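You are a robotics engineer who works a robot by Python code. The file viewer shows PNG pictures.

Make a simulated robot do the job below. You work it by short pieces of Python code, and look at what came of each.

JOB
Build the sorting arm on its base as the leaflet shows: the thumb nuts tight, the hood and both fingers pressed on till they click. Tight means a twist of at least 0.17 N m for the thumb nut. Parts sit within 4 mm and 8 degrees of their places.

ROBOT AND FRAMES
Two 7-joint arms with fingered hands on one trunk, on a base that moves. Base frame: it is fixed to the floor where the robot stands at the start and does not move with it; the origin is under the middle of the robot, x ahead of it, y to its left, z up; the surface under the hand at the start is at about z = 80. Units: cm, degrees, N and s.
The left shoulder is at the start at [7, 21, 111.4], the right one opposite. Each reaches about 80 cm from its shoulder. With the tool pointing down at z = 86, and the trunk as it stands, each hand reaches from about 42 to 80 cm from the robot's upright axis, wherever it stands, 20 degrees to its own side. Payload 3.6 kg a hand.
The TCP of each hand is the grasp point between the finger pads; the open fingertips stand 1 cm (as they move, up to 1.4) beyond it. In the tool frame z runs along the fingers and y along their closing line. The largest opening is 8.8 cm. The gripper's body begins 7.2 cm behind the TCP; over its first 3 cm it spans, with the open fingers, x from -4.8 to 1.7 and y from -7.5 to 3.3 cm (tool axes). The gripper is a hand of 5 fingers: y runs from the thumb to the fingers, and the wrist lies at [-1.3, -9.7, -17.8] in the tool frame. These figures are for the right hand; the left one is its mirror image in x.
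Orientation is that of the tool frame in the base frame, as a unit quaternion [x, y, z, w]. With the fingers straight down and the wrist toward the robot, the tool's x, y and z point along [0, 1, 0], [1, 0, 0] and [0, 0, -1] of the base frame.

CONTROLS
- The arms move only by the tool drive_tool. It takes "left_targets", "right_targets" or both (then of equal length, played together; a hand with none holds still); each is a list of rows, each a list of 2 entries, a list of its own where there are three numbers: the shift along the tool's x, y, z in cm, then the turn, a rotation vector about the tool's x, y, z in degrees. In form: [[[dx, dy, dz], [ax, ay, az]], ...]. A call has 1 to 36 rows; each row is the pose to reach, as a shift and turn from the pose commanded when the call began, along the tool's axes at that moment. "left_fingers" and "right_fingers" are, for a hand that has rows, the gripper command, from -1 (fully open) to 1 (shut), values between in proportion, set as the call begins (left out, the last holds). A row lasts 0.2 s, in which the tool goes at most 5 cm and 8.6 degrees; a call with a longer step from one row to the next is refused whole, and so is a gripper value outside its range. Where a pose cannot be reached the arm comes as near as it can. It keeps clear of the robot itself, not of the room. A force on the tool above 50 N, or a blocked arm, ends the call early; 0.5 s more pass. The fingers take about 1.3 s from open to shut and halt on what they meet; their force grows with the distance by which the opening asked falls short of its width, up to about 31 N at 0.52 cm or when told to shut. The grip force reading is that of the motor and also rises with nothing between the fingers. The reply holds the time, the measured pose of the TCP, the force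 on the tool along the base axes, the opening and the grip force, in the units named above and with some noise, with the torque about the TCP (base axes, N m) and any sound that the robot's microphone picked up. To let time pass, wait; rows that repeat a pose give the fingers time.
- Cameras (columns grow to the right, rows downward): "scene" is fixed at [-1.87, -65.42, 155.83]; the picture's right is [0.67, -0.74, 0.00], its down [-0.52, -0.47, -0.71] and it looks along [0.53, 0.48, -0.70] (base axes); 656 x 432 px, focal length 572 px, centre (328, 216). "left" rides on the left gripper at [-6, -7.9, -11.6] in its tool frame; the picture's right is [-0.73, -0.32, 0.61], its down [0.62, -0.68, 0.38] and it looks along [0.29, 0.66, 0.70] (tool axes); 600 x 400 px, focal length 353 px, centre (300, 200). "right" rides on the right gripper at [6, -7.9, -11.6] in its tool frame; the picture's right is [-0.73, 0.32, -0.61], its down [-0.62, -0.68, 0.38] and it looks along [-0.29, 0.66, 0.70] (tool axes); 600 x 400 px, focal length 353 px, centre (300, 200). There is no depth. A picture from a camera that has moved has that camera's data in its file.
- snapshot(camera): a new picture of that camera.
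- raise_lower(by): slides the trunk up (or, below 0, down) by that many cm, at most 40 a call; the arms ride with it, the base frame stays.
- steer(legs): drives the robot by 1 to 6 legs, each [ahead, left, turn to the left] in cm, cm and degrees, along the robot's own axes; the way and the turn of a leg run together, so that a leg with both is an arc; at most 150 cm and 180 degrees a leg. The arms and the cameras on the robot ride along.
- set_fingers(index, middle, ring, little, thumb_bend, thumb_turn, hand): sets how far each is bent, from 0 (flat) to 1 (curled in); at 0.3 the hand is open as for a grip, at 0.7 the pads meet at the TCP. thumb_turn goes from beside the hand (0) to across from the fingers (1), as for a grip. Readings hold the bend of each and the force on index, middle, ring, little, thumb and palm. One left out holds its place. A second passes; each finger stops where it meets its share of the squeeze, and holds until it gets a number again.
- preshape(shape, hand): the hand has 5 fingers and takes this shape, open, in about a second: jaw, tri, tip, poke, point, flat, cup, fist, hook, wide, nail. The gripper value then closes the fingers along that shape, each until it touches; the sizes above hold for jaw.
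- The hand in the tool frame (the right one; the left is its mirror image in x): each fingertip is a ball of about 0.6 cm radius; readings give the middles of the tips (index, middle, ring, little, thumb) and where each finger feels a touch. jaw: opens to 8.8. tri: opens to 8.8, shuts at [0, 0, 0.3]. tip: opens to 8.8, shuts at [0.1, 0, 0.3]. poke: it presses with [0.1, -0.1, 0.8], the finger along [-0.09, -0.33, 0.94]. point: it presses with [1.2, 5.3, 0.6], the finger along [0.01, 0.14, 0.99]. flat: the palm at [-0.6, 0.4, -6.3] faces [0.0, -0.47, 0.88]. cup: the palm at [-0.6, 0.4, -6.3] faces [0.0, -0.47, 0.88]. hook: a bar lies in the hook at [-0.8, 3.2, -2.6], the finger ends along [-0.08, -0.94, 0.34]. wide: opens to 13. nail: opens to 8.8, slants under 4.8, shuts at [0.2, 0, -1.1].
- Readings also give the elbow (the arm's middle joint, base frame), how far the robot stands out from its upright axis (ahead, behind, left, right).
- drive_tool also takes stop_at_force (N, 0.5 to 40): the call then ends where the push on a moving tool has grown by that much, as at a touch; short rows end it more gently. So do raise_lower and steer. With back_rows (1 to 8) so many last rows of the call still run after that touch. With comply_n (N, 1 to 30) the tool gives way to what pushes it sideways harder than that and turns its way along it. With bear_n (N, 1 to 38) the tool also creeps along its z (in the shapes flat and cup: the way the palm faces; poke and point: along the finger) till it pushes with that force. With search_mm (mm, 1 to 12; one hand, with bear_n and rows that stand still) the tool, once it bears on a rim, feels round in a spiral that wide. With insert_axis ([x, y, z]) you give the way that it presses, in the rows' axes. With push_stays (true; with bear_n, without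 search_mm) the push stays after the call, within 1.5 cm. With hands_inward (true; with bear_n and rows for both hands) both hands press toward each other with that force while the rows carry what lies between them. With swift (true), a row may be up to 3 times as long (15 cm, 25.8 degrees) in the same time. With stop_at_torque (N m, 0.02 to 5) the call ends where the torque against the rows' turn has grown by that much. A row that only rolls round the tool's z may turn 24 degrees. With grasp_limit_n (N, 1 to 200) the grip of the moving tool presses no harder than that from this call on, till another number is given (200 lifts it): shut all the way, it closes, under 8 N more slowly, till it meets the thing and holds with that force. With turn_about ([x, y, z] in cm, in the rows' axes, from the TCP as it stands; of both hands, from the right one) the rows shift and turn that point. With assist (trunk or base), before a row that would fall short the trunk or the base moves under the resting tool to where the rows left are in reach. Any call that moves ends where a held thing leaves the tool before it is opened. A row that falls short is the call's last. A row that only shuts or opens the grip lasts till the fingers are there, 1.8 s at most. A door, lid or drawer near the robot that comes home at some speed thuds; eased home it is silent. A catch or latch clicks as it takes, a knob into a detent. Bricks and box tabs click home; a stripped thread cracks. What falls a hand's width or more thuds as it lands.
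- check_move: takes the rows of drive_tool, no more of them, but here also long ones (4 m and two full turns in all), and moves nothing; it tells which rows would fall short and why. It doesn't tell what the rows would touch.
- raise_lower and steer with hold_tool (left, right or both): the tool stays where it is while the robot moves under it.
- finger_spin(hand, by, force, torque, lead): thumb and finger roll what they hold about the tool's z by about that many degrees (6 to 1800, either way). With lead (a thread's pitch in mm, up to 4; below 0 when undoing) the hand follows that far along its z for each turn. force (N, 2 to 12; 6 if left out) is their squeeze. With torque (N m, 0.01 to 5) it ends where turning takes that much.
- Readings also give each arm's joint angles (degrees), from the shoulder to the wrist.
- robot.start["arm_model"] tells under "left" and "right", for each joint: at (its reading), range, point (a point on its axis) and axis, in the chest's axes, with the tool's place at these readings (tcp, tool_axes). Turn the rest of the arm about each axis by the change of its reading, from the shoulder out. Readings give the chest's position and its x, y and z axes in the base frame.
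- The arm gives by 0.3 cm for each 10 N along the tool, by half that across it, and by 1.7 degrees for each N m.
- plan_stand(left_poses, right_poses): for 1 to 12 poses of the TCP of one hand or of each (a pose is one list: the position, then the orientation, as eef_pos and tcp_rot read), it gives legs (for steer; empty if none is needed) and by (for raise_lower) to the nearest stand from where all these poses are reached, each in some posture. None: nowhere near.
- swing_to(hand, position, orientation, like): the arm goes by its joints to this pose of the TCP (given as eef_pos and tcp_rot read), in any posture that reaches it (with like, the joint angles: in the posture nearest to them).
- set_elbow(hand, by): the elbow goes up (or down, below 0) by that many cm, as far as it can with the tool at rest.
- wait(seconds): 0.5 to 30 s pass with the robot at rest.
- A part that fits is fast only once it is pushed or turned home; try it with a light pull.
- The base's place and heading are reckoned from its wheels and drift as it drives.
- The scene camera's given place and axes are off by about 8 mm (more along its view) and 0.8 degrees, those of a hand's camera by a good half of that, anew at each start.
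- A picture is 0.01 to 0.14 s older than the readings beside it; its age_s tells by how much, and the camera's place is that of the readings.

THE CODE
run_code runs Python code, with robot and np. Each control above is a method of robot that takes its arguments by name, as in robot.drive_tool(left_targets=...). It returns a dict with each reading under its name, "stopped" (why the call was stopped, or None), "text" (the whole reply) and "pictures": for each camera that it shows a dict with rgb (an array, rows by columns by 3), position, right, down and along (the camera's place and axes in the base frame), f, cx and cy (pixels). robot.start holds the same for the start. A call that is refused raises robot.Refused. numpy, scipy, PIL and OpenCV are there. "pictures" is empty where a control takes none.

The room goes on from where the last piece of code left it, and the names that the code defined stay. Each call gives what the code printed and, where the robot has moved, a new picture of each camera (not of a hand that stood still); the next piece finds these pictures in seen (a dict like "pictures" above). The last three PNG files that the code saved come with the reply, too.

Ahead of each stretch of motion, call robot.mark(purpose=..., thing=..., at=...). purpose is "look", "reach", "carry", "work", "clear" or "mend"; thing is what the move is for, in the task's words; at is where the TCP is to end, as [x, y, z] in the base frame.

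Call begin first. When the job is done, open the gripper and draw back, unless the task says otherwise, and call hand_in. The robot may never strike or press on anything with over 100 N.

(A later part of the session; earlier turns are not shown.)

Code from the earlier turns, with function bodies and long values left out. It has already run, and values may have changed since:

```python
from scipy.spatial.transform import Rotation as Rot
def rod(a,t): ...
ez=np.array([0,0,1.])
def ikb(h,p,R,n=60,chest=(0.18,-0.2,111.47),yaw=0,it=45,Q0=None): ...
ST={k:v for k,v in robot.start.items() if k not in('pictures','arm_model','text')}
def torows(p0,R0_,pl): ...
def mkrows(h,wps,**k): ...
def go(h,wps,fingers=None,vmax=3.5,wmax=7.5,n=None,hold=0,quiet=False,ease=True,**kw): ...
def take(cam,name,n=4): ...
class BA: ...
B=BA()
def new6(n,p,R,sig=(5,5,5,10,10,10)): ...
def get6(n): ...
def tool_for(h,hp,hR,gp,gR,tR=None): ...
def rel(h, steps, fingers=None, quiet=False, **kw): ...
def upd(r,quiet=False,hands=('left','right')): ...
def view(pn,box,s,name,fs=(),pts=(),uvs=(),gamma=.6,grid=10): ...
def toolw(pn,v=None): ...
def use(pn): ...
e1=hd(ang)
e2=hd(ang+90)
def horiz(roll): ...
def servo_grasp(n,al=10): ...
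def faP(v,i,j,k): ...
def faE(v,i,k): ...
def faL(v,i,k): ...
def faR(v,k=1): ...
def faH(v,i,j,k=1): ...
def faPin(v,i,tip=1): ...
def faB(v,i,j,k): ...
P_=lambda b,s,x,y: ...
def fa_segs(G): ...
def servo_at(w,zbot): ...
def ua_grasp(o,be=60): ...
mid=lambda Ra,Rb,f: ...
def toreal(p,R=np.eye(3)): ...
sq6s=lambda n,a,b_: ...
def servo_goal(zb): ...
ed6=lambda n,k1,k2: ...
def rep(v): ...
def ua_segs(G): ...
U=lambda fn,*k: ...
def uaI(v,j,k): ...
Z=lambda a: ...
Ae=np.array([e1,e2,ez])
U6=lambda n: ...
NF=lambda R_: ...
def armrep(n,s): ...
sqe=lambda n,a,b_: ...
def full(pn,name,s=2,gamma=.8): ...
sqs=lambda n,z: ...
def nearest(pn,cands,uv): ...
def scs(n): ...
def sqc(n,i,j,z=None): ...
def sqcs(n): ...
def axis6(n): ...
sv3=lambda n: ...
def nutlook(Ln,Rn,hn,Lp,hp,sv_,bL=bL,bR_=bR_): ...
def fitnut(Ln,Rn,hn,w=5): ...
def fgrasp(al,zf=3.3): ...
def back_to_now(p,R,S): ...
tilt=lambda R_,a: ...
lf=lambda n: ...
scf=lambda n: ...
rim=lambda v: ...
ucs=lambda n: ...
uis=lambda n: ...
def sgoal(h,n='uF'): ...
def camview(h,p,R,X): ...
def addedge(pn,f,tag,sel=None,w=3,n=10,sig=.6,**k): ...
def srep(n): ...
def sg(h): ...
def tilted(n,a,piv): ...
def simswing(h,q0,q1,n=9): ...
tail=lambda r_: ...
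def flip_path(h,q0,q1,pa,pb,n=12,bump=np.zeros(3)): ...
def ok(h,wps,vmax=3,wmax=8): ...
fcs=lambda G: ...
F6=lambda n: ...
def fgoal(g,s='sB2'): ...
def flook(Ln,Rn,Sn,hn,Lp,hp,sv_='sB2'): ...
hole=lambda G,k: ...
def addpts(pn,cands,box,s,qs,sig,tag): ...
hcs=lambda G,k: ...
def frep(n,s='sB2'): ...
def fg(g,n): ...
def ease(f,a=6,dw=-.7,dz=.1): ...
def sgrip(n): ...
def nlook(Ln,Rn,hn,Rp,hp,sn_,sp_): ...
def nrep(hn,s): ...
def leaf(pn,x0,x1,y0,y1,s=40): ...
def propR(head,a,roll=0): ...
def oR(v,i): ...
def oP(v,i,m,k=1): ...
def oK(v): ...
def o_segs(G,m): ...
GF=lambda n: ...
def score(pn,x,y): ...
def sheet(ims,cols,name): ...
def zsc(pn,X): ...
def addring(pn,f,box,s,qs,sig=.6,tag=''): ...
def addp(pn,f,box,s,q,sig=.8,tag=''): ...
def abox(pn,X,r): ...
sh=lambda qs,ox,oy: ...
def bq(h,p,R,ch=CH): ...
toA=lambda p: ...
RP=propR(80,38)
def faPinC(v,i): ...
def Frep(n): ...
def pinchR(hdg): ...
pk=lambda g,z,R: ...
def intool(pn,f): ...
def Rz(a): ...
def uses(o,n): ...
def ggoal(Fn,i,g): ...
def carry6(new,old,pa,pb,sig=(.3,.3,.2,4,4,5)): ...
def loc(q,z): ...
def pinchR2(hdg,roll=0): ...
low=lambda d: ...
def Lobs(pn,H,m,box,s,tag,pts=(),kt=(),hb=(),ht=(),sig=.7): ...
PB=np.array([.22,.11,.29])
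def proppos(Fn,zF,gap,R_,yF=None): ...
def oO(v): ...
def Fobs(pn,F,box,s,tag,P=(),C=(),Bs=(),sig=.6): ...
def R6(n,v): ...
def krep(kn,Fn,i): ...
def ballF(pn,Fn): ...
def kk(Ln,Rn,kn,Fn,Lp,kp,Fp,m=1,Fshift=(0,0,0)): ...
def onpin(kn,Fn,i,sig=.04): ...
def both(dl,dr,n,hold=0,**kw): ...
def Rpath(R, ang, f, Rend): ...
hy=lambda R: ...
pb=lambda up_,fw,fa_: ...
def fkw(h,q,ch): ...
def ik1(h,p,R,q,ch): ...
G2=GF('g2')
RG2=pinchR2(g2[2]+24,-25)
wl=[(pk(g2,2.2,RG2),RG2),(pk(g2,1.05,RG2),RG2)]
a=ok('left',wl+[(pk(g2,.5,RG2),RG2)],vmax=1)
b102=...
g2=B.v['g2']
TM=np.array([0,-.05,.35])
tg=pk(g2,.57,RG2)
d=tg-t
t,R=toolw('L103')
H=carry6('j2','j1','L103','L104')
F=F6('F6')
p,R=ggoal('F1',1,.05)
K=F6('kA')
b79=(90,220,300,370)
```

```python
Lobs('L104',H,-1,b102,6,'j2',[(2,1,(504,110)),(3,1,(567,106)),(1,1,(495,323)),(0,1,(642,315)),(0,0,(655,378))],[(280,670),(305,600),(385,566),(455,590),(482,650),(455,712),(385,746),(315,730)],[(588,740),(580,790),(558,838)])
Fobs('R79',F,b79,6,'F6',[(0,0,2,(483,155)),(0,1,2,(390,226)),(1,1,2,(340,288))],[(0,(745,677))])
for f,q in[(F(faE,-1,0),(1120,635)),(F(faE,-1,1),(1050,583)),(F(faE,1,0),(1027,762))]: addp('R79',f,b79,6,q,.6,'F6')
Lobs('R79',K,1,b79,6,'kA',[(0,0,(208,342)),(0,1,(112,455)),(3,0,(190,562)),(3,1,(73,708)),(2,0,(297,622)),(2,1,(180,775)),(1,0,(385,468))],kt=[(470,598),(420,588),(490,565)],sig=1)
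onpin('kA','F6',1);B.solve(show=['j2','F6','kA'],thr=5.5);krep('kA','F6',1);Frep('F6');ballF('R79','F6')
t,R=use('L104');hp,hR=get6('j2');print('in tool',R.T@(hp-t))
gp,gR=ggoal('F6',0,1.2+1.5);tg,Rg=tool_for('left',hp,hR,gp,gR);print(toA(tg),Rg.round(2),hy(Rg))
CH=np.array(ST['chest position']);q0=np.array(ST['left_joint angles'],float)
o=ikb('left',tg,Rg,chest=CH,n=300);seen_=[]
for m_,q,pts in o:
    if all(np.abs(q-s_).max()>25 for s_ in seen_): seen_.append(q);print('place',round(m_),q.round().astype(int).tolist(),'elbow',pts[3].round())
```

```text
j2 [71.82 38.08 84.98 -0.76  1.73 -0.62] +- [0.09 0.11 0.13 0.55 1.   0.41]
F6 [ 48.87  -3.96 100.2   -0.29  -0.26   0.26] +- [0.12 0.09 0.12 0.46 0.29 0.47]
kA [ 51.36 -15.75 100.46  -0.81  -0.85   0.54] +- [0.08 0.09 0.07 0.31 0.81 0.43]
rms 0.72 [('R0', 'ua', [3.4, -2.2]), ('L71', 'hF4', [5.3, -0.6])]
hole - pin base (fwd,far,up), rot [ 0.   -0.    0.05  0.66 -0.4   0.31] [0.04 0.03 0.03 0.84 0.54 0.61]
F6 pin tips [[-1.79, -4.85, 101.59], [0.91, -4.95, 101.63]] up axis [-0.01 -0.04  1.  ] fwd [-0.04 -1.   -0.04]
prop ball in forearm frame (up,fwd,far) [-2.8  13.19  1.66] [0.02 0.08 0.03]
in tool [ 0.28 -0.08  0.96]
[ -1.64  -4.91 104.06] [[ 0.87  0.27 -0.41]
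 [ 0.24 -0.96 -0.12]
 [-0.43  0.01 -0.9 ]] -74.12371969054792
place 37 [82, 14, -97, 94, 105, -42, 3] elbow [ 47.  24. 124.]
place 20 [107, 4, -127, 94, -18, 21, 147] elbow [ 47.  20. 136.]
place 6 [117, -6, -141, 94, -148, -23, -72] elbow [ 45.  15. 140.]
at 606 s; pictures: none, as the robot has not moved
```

```python
r=upd(robot.drive_tool(left_targets=[[[0,0,0],[0,0,0]]]*3,left_fingers=1,grasp_limit_n=8),hands=('left',));print(r['left_fingertips'],r.get('left_touch'),r['left_gripper_force'])
take('left','L105');H=carry6('j3','j2','L104','L105');view('L105',b102,6,'a.png',fs=o_segs(H,-1))
t,R=use('L105')
qa=ik1('left',t+[-1,-1,4],R,ST['left_joint angles'],CH);qb=ik1('left',tg+[0,2,3],Rg,[107,4,-127,94,-18,21,147],CH);print(qa.round(),qb.round())
W=[]
for f in np.linspace(0,1,9):
    p,R_,pts=fkw('left',qa+(qb-qa)*f,CH);W.append((p,R_));D=R_@R.T@hR;print(round(f,2),p.round(1),'z',R_[:,2].round(2),'y',round(hy(R_)),'cam',(p+R_@[-6,-7.9,-11.6]).round(0),'tip',(p+6.2*D[:,0]).round(0),'up',D[:,2].round(2))
print(robot.check_move(left_targets=torows(t,R,W+[(tg,Rg),(tg-3*ez,Rg)]))['text'][:300])
```

```text
t 606.6 [] 
  left [71.88, 37.58, 85.89] F [-0.21, 0.01, 0.08] T [-0.01, -0.05, 0.01] w 1.89 ff [3.2, 0.0, 0.0, 0.1, 3.2, 0.0] q [75, 29, -125, 54, -124, 66, -18]
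[[-0.01, 1.46, 0.35], [0.7, -0.25, -4.68], [2.16, -0.32, -5.24], [3.05, -0.48, -5.75], [-0.04, -1.64, 0.21]] [[0.01, 1.14, 0.25], None, None, None, [0.01, -1.12, 0.31]] 3.4
[  82.   34. -126.   67. -125.   73.  -15.] [ 111.    8. -127.   98.  -17.   23.  148.]
0.0 [70.6 37.1 90. ] z [ 0.41  0.12 -0.9 ] y 103 cam [ 73.  29. 103.] tip [72. 43. 90.] up [0.03 0.01 1.  ]
0.12 [71.3 29.  90.3] z [ 0.55 -0.04 -0.83] y 117 cam [ 73.  26. 105.] tip [71. 35. 88.] up [-0.19  0.31  0.93]
0.25 [70.7 21.3 91.5] z [ 0.64 -0.09 -0.76] y 139 cam [ 71.  23. 107.] tip [69. 26. 88.] up [-0.39  0.48  0.78]
0.38 [68.9 14.2 93.2] z [ 0.67 -0.06 -0.74] y 171 cam [ 68.  20. 107.] tip [66. 17. 88.] up [-0.56  0.51  0.65]
0.5 [65.9  7.5 95.3] z [ 0.6 -0.  -0.8] y -158 cam [ 63.  16. 108.] tip [62.  8. 91.] up [-0.68  0.42  0.6 ]
0.62 [62.   1.4 97.7] z [ 0.44  0.05 -0.9 ] y -135 cam [ 58.  11. 109.] tip [58. -1. 94.] up [-0.7   0.27  0.67]
0.75 [ 57.5  -4.1 100.6] z [ 0.19  0.05 -0.98] y -115 cam [ 53.   5. 112.] tip [53. -8. 98.] up [-0.59  0.12  0.8 ]
0.88 [ 52.9  -9.1 103.8] z [-0.11 -0.01 -0.99] y -95 cam [ 49.  -1. 116.] tip [ 50. -14. 103.] up [-0.35  0.01  0.94]
1.0 [ 48.8 -13.4 107.1] z [-0.41 -0.12 -0.9 ] y -74 cam [ 46.  -6. 120.] tip [ 48. -20. 107.] up [-0.02 -0.04  1.  ]
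left hand would fall short: row 9 (row 9: the arm would meet the robot's body; short by 5.0 cm and 250.0 degrees; another posture of the arm reaches the last pose; with assist the robot looks for a place from which the rows are in reach)
left fingertips at the last pose, as now bent (base frame): [[
at 607 s; pictures: scene, a.png
```

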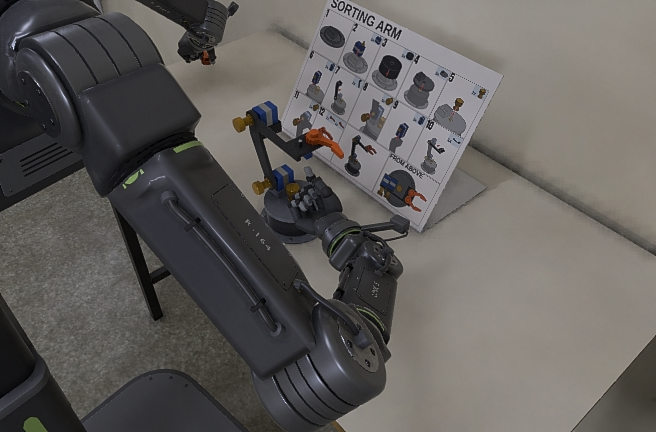

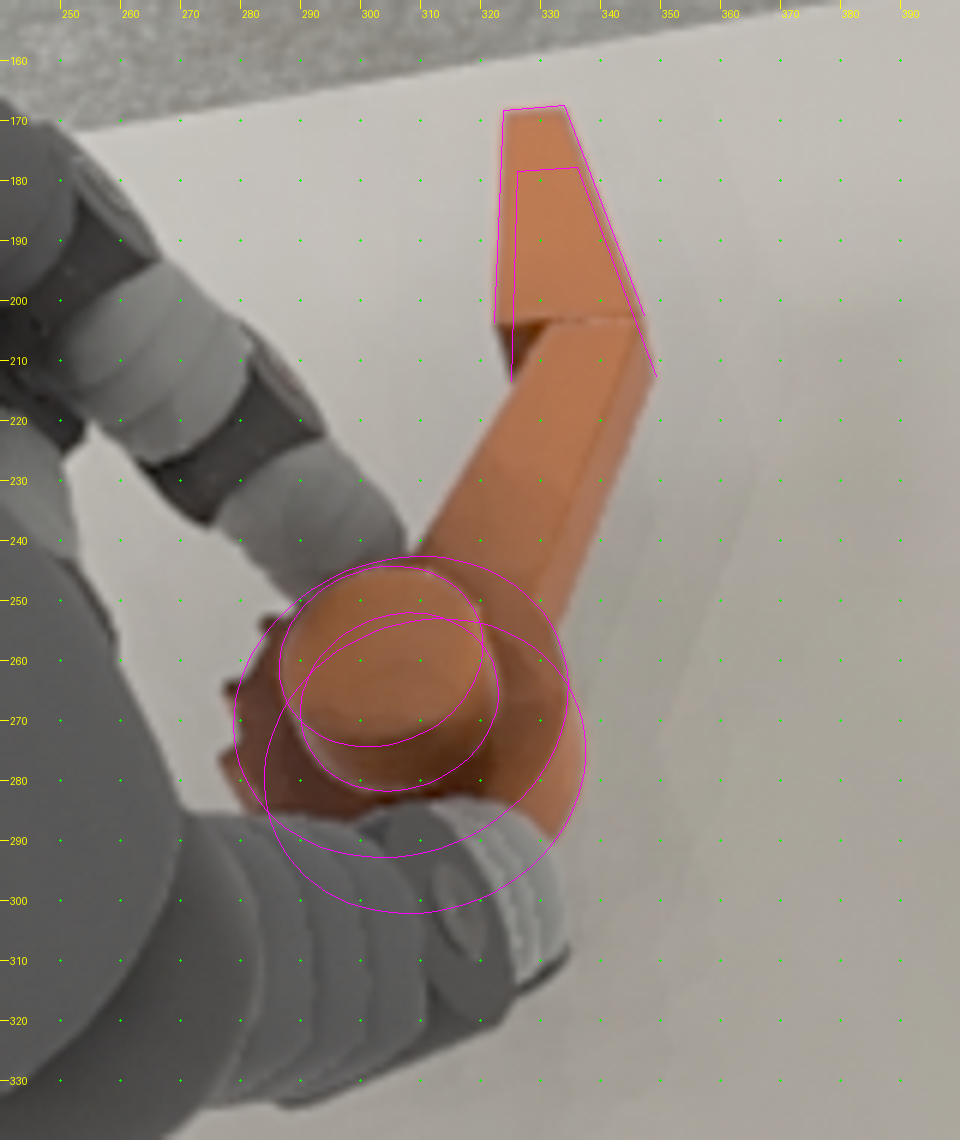

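```python
def unwrap(rows):
    out=[];prev=np.zeros(3)
    for d,w in rows:
        w=np.array(w,float);n=np.linalg.norm(w)
        if n>90:
            w2=w*(1-360/n)
            if np.linalg.norm(w2-prev)<np.linalg.norm(w-prev): w=w2
        prev=w;out.append([d,w.round(3).tolist()])
    return out
PW=[(70.6,37.1,91),(70,29,94),(68,21.5,98),(65.5,14.5,102),(62.5,8,106),(59.5,2,108.8),(56,-4,109.5),(52,-9.5,108.7),(48.9,-13.8,106.6)]
t,R=use('L105');wl=[(np.array(p,float),w_[1]) for p,w_ in zip(PW,W)]+[(tg,Rg)]
rows=unwrap(mkrows('left',wl,vmax=3.5,wmax=7.2));print(len(rows),rows[-1])
print(robot.check_move(left_targets=unwrap(torows(t,R,wl+[(tg-3*ez,Rg)])))['text'][:300])
if len(rows)<=36: print(robot.check_move(left_targets=rows)['text'][:200])
print(max(np.linalg.norm(np.array(a[1])-b[1]) for a,b in zip(rows,rows[1:])))
```

```text
33 [[22.356, -46.63, -32.191], [-78.232, 3.868, -165.757]]
every row is in reach
left fingertips at the last pose, as now bent (base frame): [[49.0, -17.2, 100.7], [51.2, -14.7, 104.9], [52.7, -14.1, 104.9], [53.7, -13.8, 104.8], [48.3, -14.1, 100.8]]
every row is in reach
left fingertips at the last pose, as now bent (base frame): [[49.0, -17.2, 103.7], [51.2, -14.7, 107.9], [52.7, -14.1, 107.9], [53.7, -13.8, 107.8], [48.3, -14.1, 103.8]]
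9.162635046753747
at 607 s; pictures: scene
```

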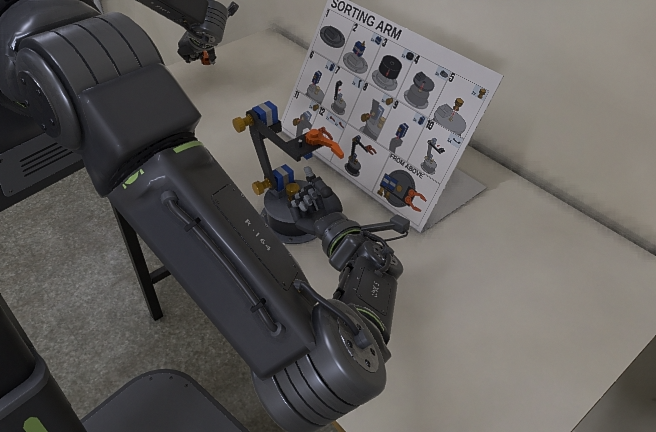

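```python
t,R=use('L105');tr,Rr=use('R79');pF,RF=get6('F6')
rowsL=unwrap(mkrows('left',wl,n=36,vmax=3.5,wmax=7.2));wr=[(pb(-1.7,11.7,1.62),RP),(pb(-1.15,11.15,1.62),RP)]
rowsR=mkrows('right',wr,n=10);rowsR=[[[0,0,0],[0,0,0]]]*26+rowsR
a=robot.check_move(left_targets=rowsL,right_targets=rowsR)['text'].split('\n')[0];print(a)
if 'every' in a:
    upd(robot.drive_tool(left_targets=rowsL,right_targets=rowsR))
    bRr=(170,230,330,400);b95=(220,130,440,340)
    H,F=kk('L106','R80','j4','F7','L105','j3','F6',m=-1);take('scene','S33')
```

```text
every row is in reach
t 615.2 [] 
  left [48.92, -15.76, 103.9] F [0.1, 0.4, -1.0] T [0.02, -0.03, -0.01] w 1.85 ff [3.3, 0.0, 0.0, 0.1, 3.4, 0.0] q [96, 11, -114, 94, -53, 29, 172]
  right [48.26, -15.47, 98.6] F [0.2, -0.4, 0.1] T [0.02, 0.02, -0.02] w 0.02 ff [0.1, 0.0, 0.0, 0.1, 0.1, 0.0] q [-2, 54, -38, 101, -19, 45, -127]
[0.03, 1.58, 0.23] [-0.1, -1.73, 0.31] [[-0.07, 1.12, 0.29], None, None, None, [0.0, -1.17, 0.3]] [0.18, -0.01, 0.16] [[0.23, -0.12, 0.54], None, None, None, None]
at 615 s; pictures: scene, right, left, b.png, a.png
```

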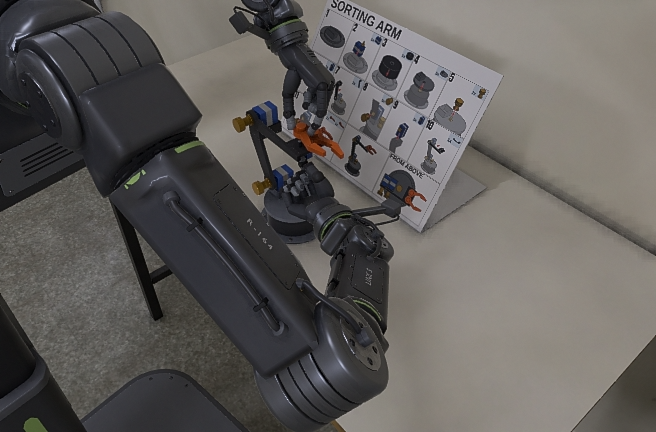

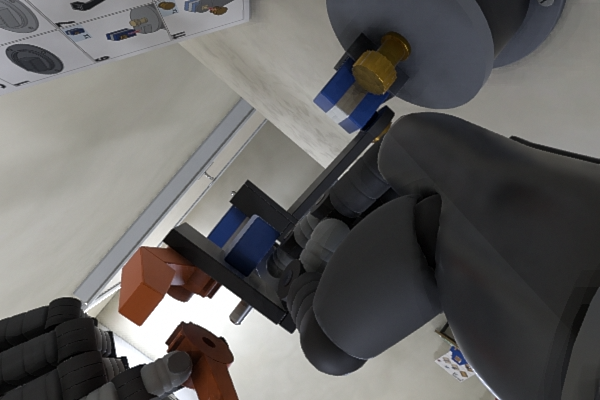

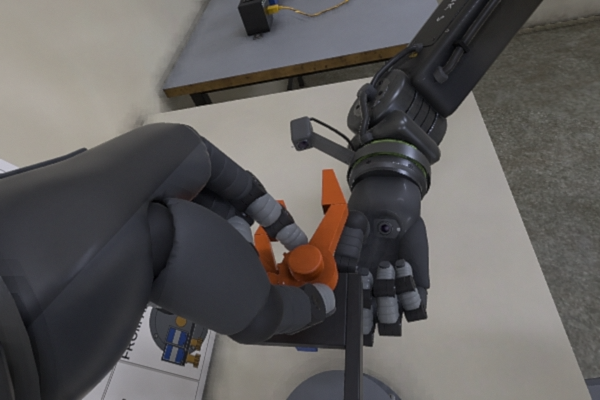

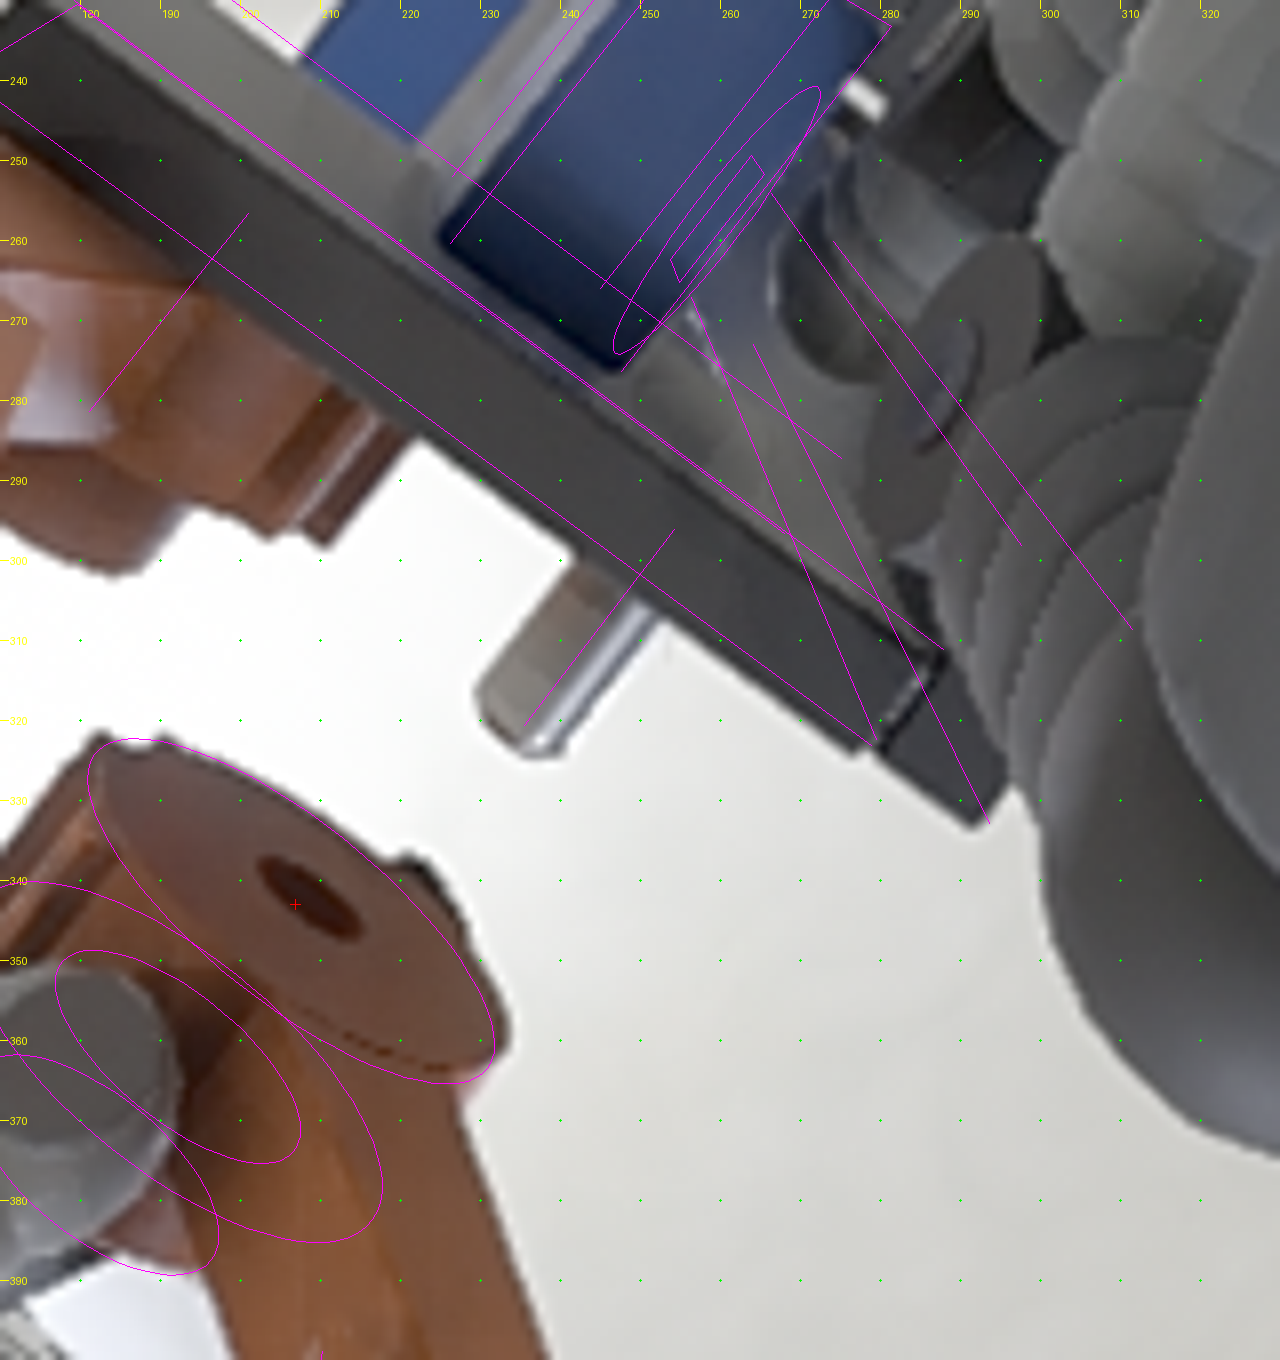

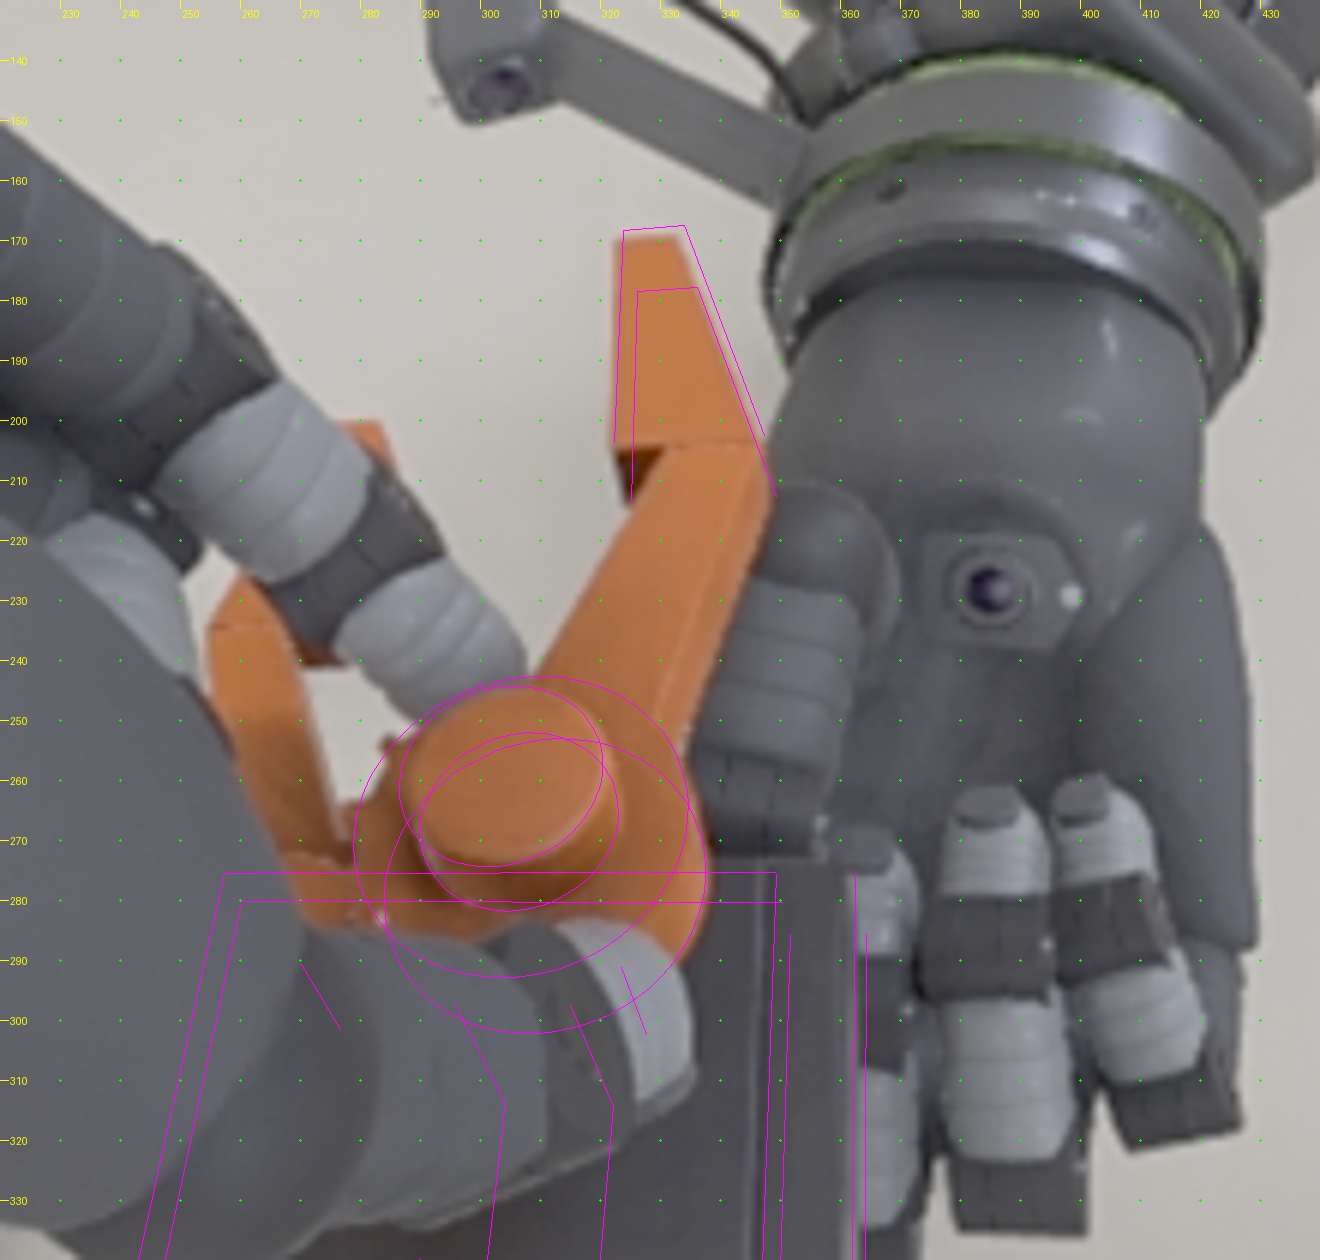

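```python
b80=(110,205,320,400);view('R80',b80,6,'b.png',fs=[],gamma=.5)
b106=(250,230,390,370);view('L106',b106,9,'a.png',gamma=.45)
view('S33',(275,100,365,180),12,'c.png',fs=o_segs(H,-1)+fa_segs(F))
```

```text
at 615 s; pictures: b.png, a.png, c.png
```

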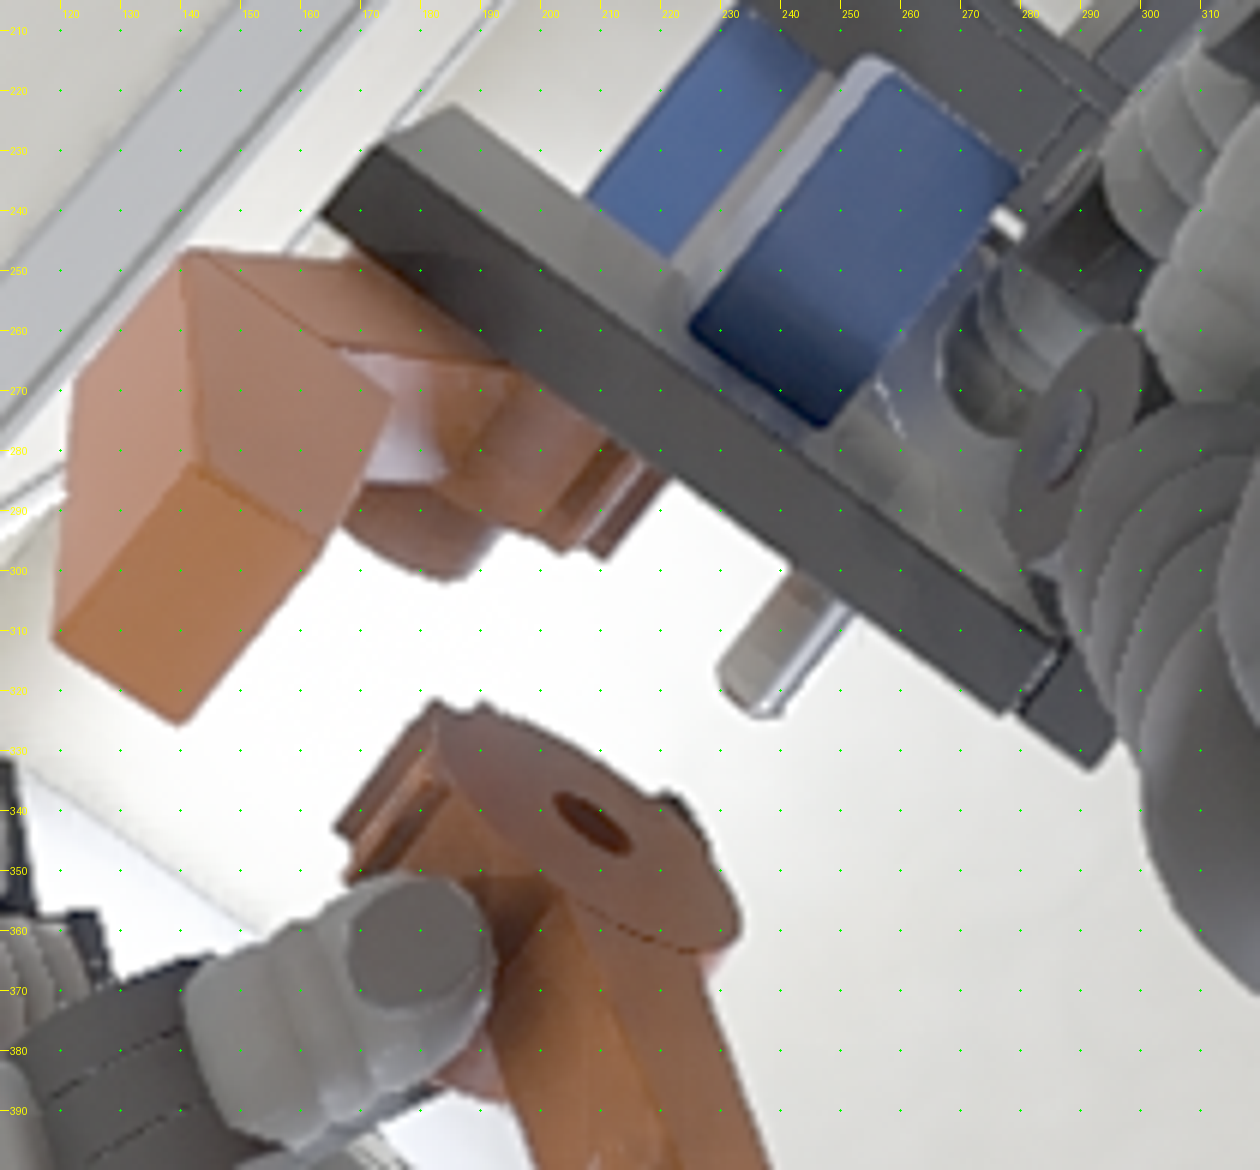

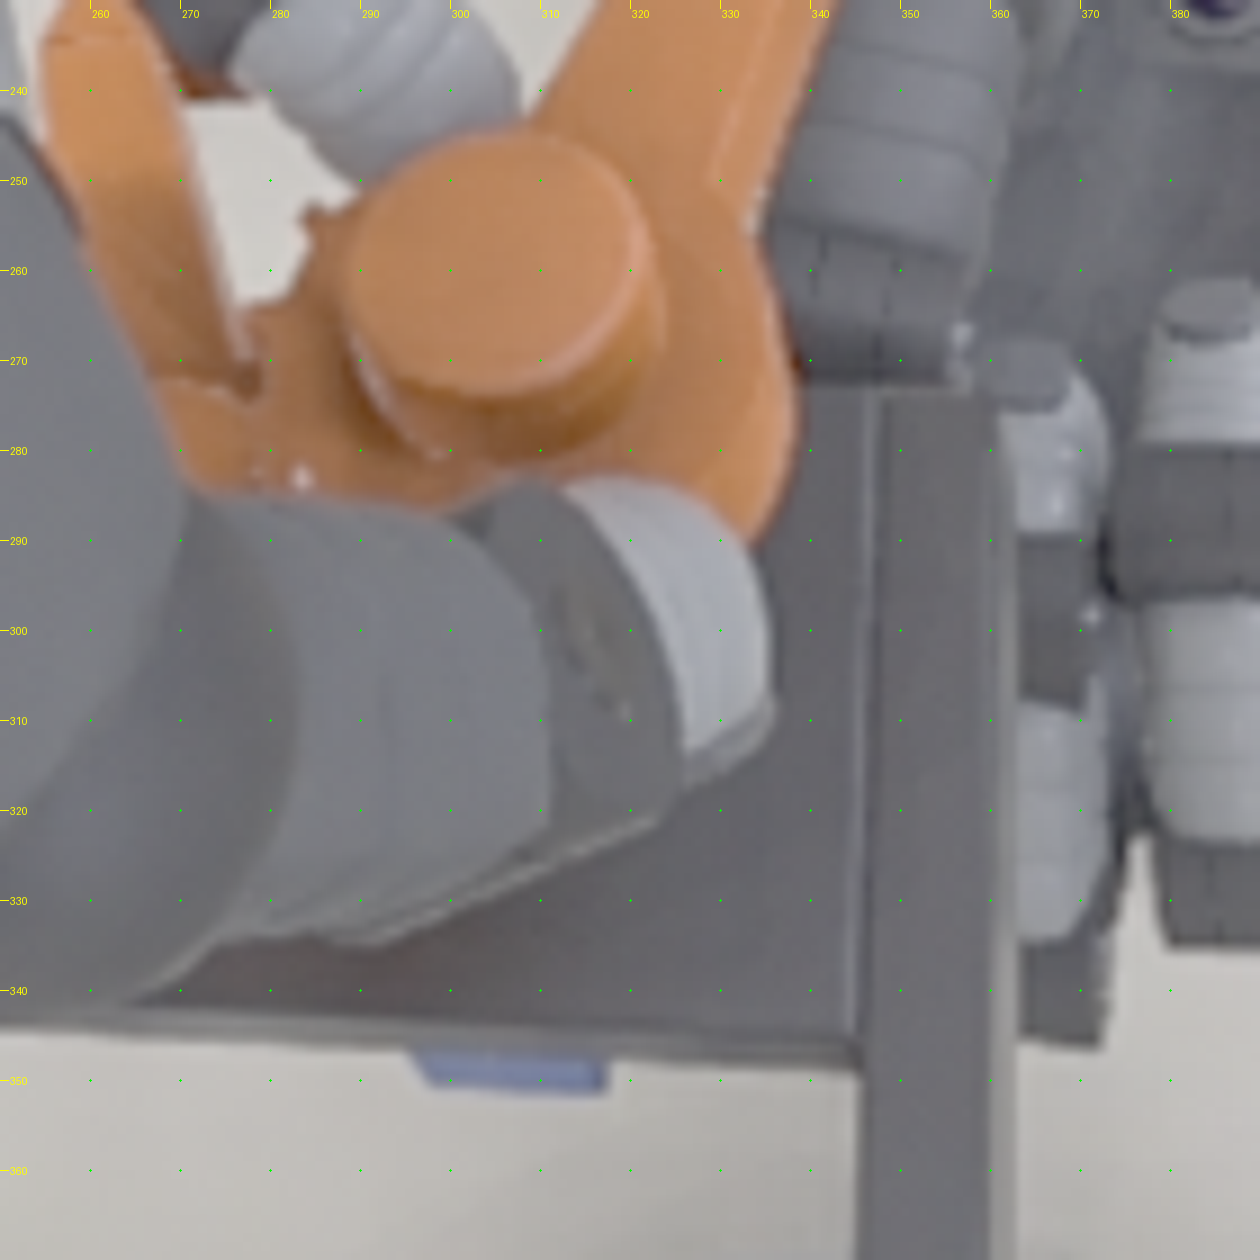

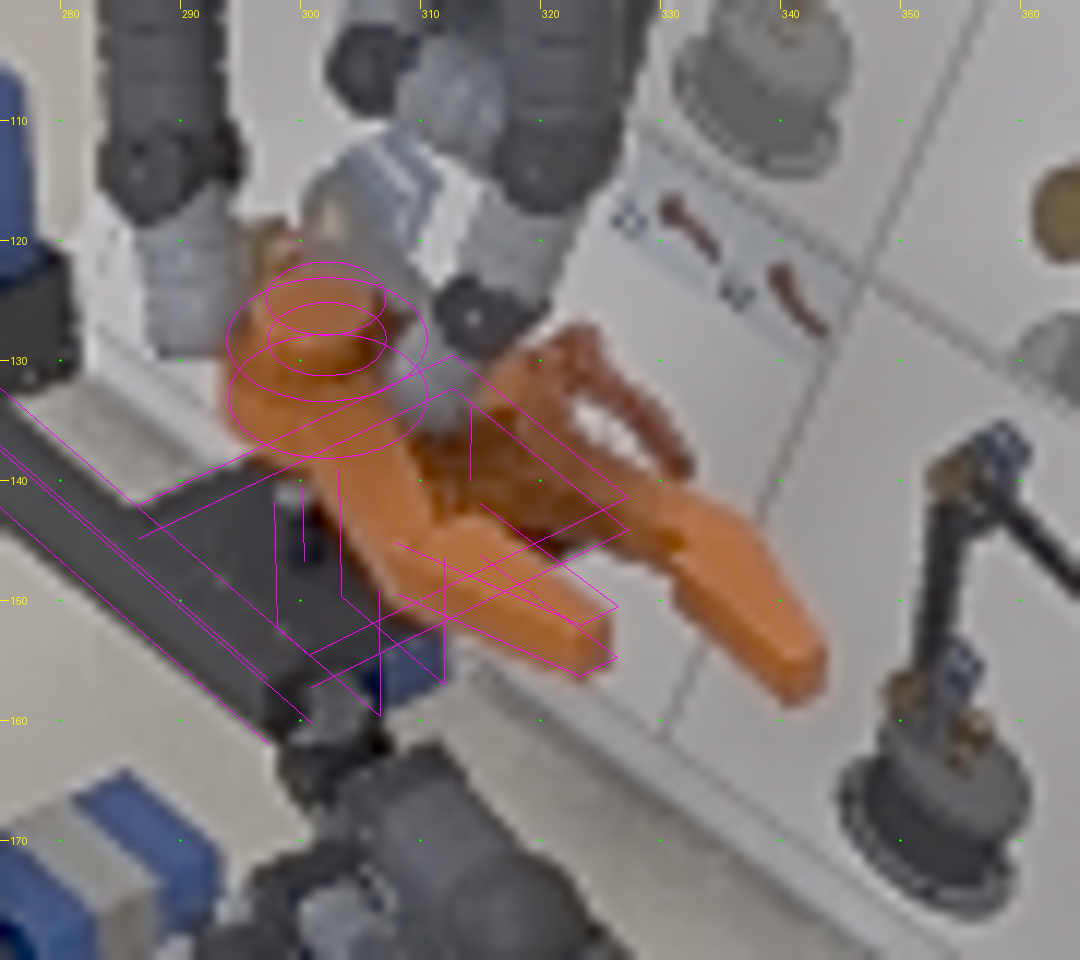

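```python
def faLine(v,i,j): return np.array([faP(v,i,j,1),faP(v,i,j,2)])
Fobs('R80',F,b80,6,'F7',[(0,0,2,(455,102)),(0,1,2,(380,143)),(1,1,2,(318,212)),(1,1,1,(1005,717))]);addp('R80',F(faE,1,0),b80,6,(1090,772),.6,'F7');Fobs('R80',F,bRr,8,'F7',C=[(0,(531,703))],sig=.35)
addp('R80',H(oO),bRr,8,(309,899),.35,'j4');Lobs('R80',H,-1,bRr,8,'j4',hb=[(200,748),(300,795),(380,855),(500,1005),(510,1045),(470,1070),(380,1060)])
Fobs('L106',F,b106,9,'F7',[(1,1,1,(880,386)),(1,0,1,(858,1043)),(0,0,1,(860,1073))]);addp('L106',F(faE,1,0),b106,9,(997,392),.6,'F7')
addring('L106',F(faLine,1,0),b106,9,[(200,1012),(500,1027)],.6,'F7');addring('L106',F(faLine,0,0),b106,9,[(200,1040),(700,1064)],.6,'F7')
Lobs('L106',H,-1,b95,6,'j4',[(2,1,(612,241)),(3,1,(678,235)),(1,1,(612,451)),(0,1,(765,437)),(0,0,(777,497))])
Lobs('L106',H,-1,b106,9,'j4',kt=[(347,290),(385,190),(490,130),(590,155),(645,240),(600,335),(500,395),(410,380)],hb=[(800,400),(788,475),(755,540)])
def same(a,b,sig): B.add(None,lambda v:np.r_[v[a][:3]-v[b][:3],np.degrees(Rot.from_matrix(R6(a,v)@R6(b,v).T).as_rotvec())],np.zeros(6),np.array(sig),'same')
B.solve(show=['j4','F7'],thr=5.5);krep('j4','F7',0);ballF('R80','F7');Frep('F7')
view('R80',b80,6,'b.png',fs=o_segs(H,-1)+fa_segs(F),pts=[H(oO)]);view('L106',(250,160,390,370),6,'a.png',fs=o_segs(H,-1)+fa_segs(F))
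```

```text
j4 [ 48.95 -15.51 102.87   0.72  -0.38   1.22] +- [0.05 0.07 0.06 0.39 0.63 0.38]
F7 [ 48.91  -4.04 100.29   0.09   0.06  -0.07] +- [0.07 0.07 0.1  0.39 0.24 0.27]
rms 0.72 [('R0', 'ua', [3.4, -2.2]), ('L71', 'hF4', [5.3, -0.6])]
hole - pin base (fwd,far,up), rot [-0.    0.28  2.42  0.4   0.59  1.47] [0.04 0.02 0.02 0.69 0.52 0.45]
prop ball in forearm frame (up,fwd,far) [-1.19 11.05  1.63] [0.02 0.06 0.02]
F7 pin tips [[-1.75, -4.93, 101.68], [0.95, -5.03, 101.71]] up axis [-0.01 -0.04  1.  ] fwd [-0.04 -1.   -0.04]
at 615 s; pictures: b.png, a.png
```

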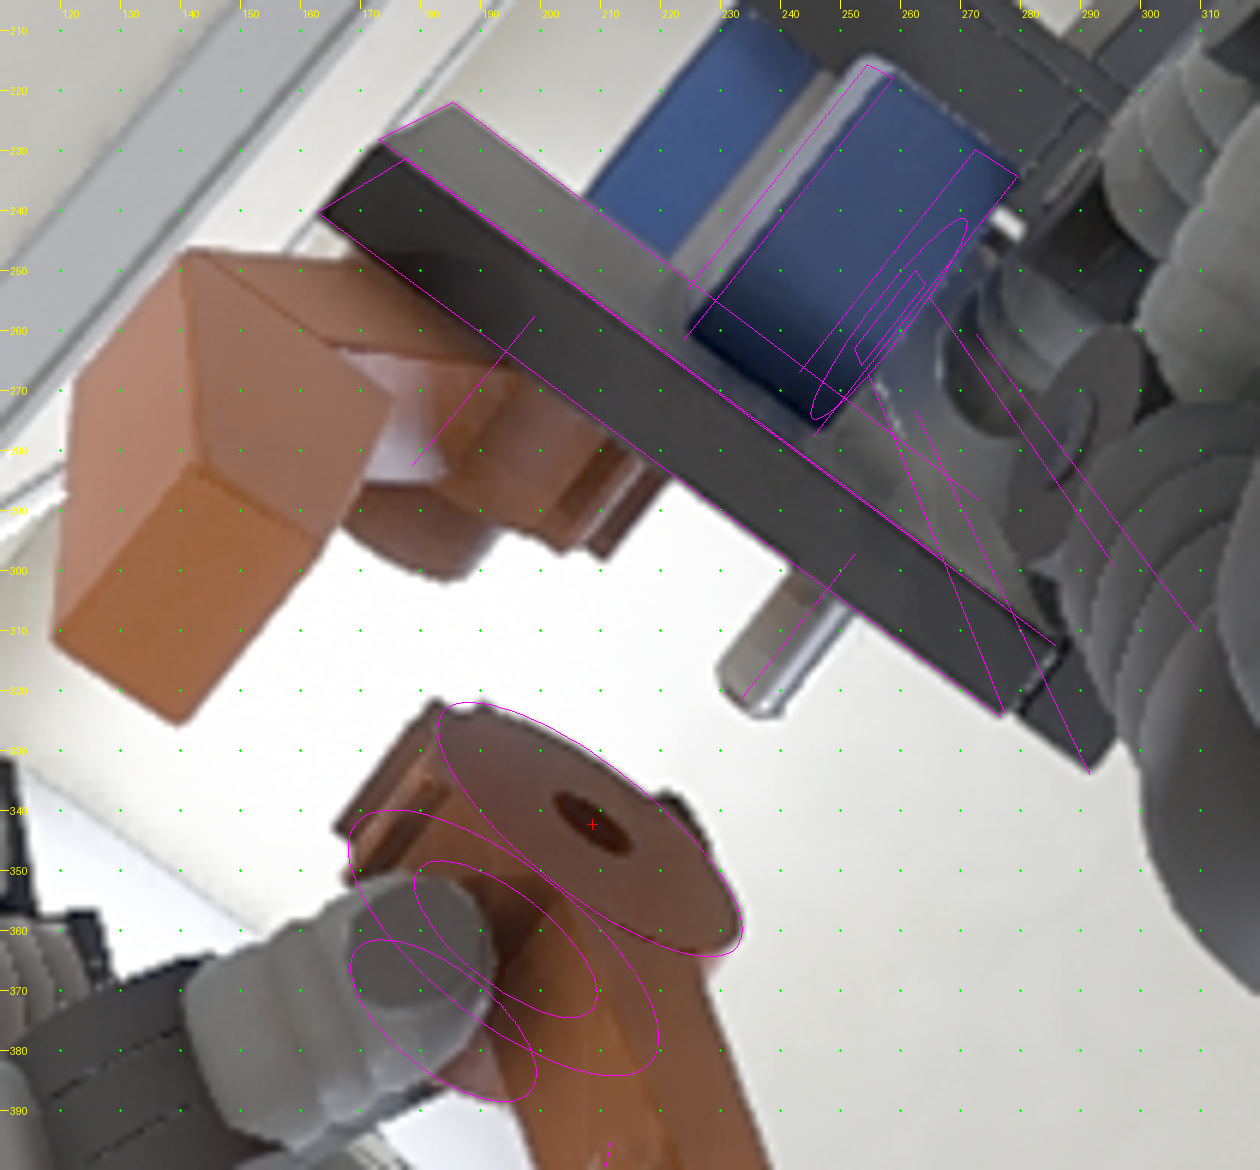

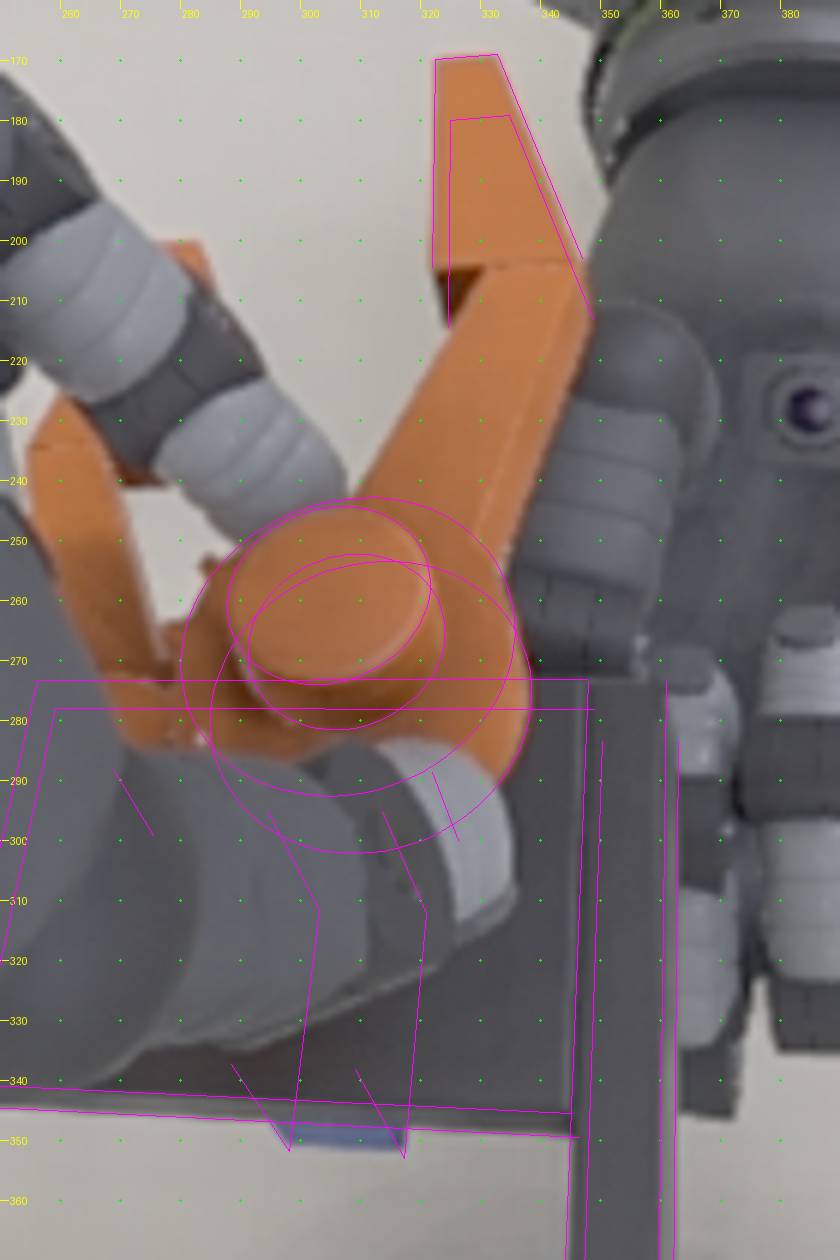

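```python
t,R=use('L106');hp,hR=get6('j4');gp,gR=ggoal('F7',0,1.88);gR=rod(e1,np.radians(-1.5))@gR
tg,Rg=tool_for('left',hp,hR,gp+.07*e2-.04*e1,gR)
tr,Rr=use('R80');pF,RF=get6('F7');pr=pF+RF@np.array([.04-.6+.3,11.15,1.67])-Rr@PB
print(Ae@(tg-t),Ae@(pr-tr),ok('left',[(tg,Rg),(tg-2.2*ez,Rg)],vmax=.5))
robot.mark(purpose='carry',thing='second finger',at=tg.round(1).tolist())
upd(robot.drive_tool(left_targets=mkrows('left',[(tg,Rg)],n=5),right_targets=mkrows('right',[(pr,Rr)],n=5)))
bRr=(160,205,320,375);b95=(250,160,390,370)
H,F=kk('L107','R81','j5','F8','L106','j4','F7',m=-1,Fshift=(0,0,.3))
view('L107',b106,9,'c.png',gamma=.45)
```

```text
[-0.3   0.13 -0.54] [ 0.02 -0.13  0.92] every row is in reach
t 616.6 [] 
  left [48.62, -15.39, 103.39] F [0.7, 0.1, -0.6] T [-0.02, -0.03, 0.01] w 1.85 ff [3.3, 0.0, 0.0, 0.0, 3.2, 0.1] q [93, 12, -112, 94, -52, 30, 168]
  right [48.24, -15.88, 99.47] F [0.1, -0.1, -0.2] T [-0.01, 0.03, -0.01] w 0.02 ff [0.4, 0.0, 0.1, 0.0, 0.1, 0.1] q [-3, 56, -37, 103, -19, 44, -127]
[0.03, 1.58, 0.23] [-0.1, -1.73, 0.31] [[-0.03, 1.09, 0.37], None, None, None, [0.04, -1.14, 0.24]] [0.29, -0.03, 0.31] [[0.19, -0.43, 0.58], None, None, None, None]
at 617 s; pictures: scene, right, left, b.png, a.png, c.png
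```

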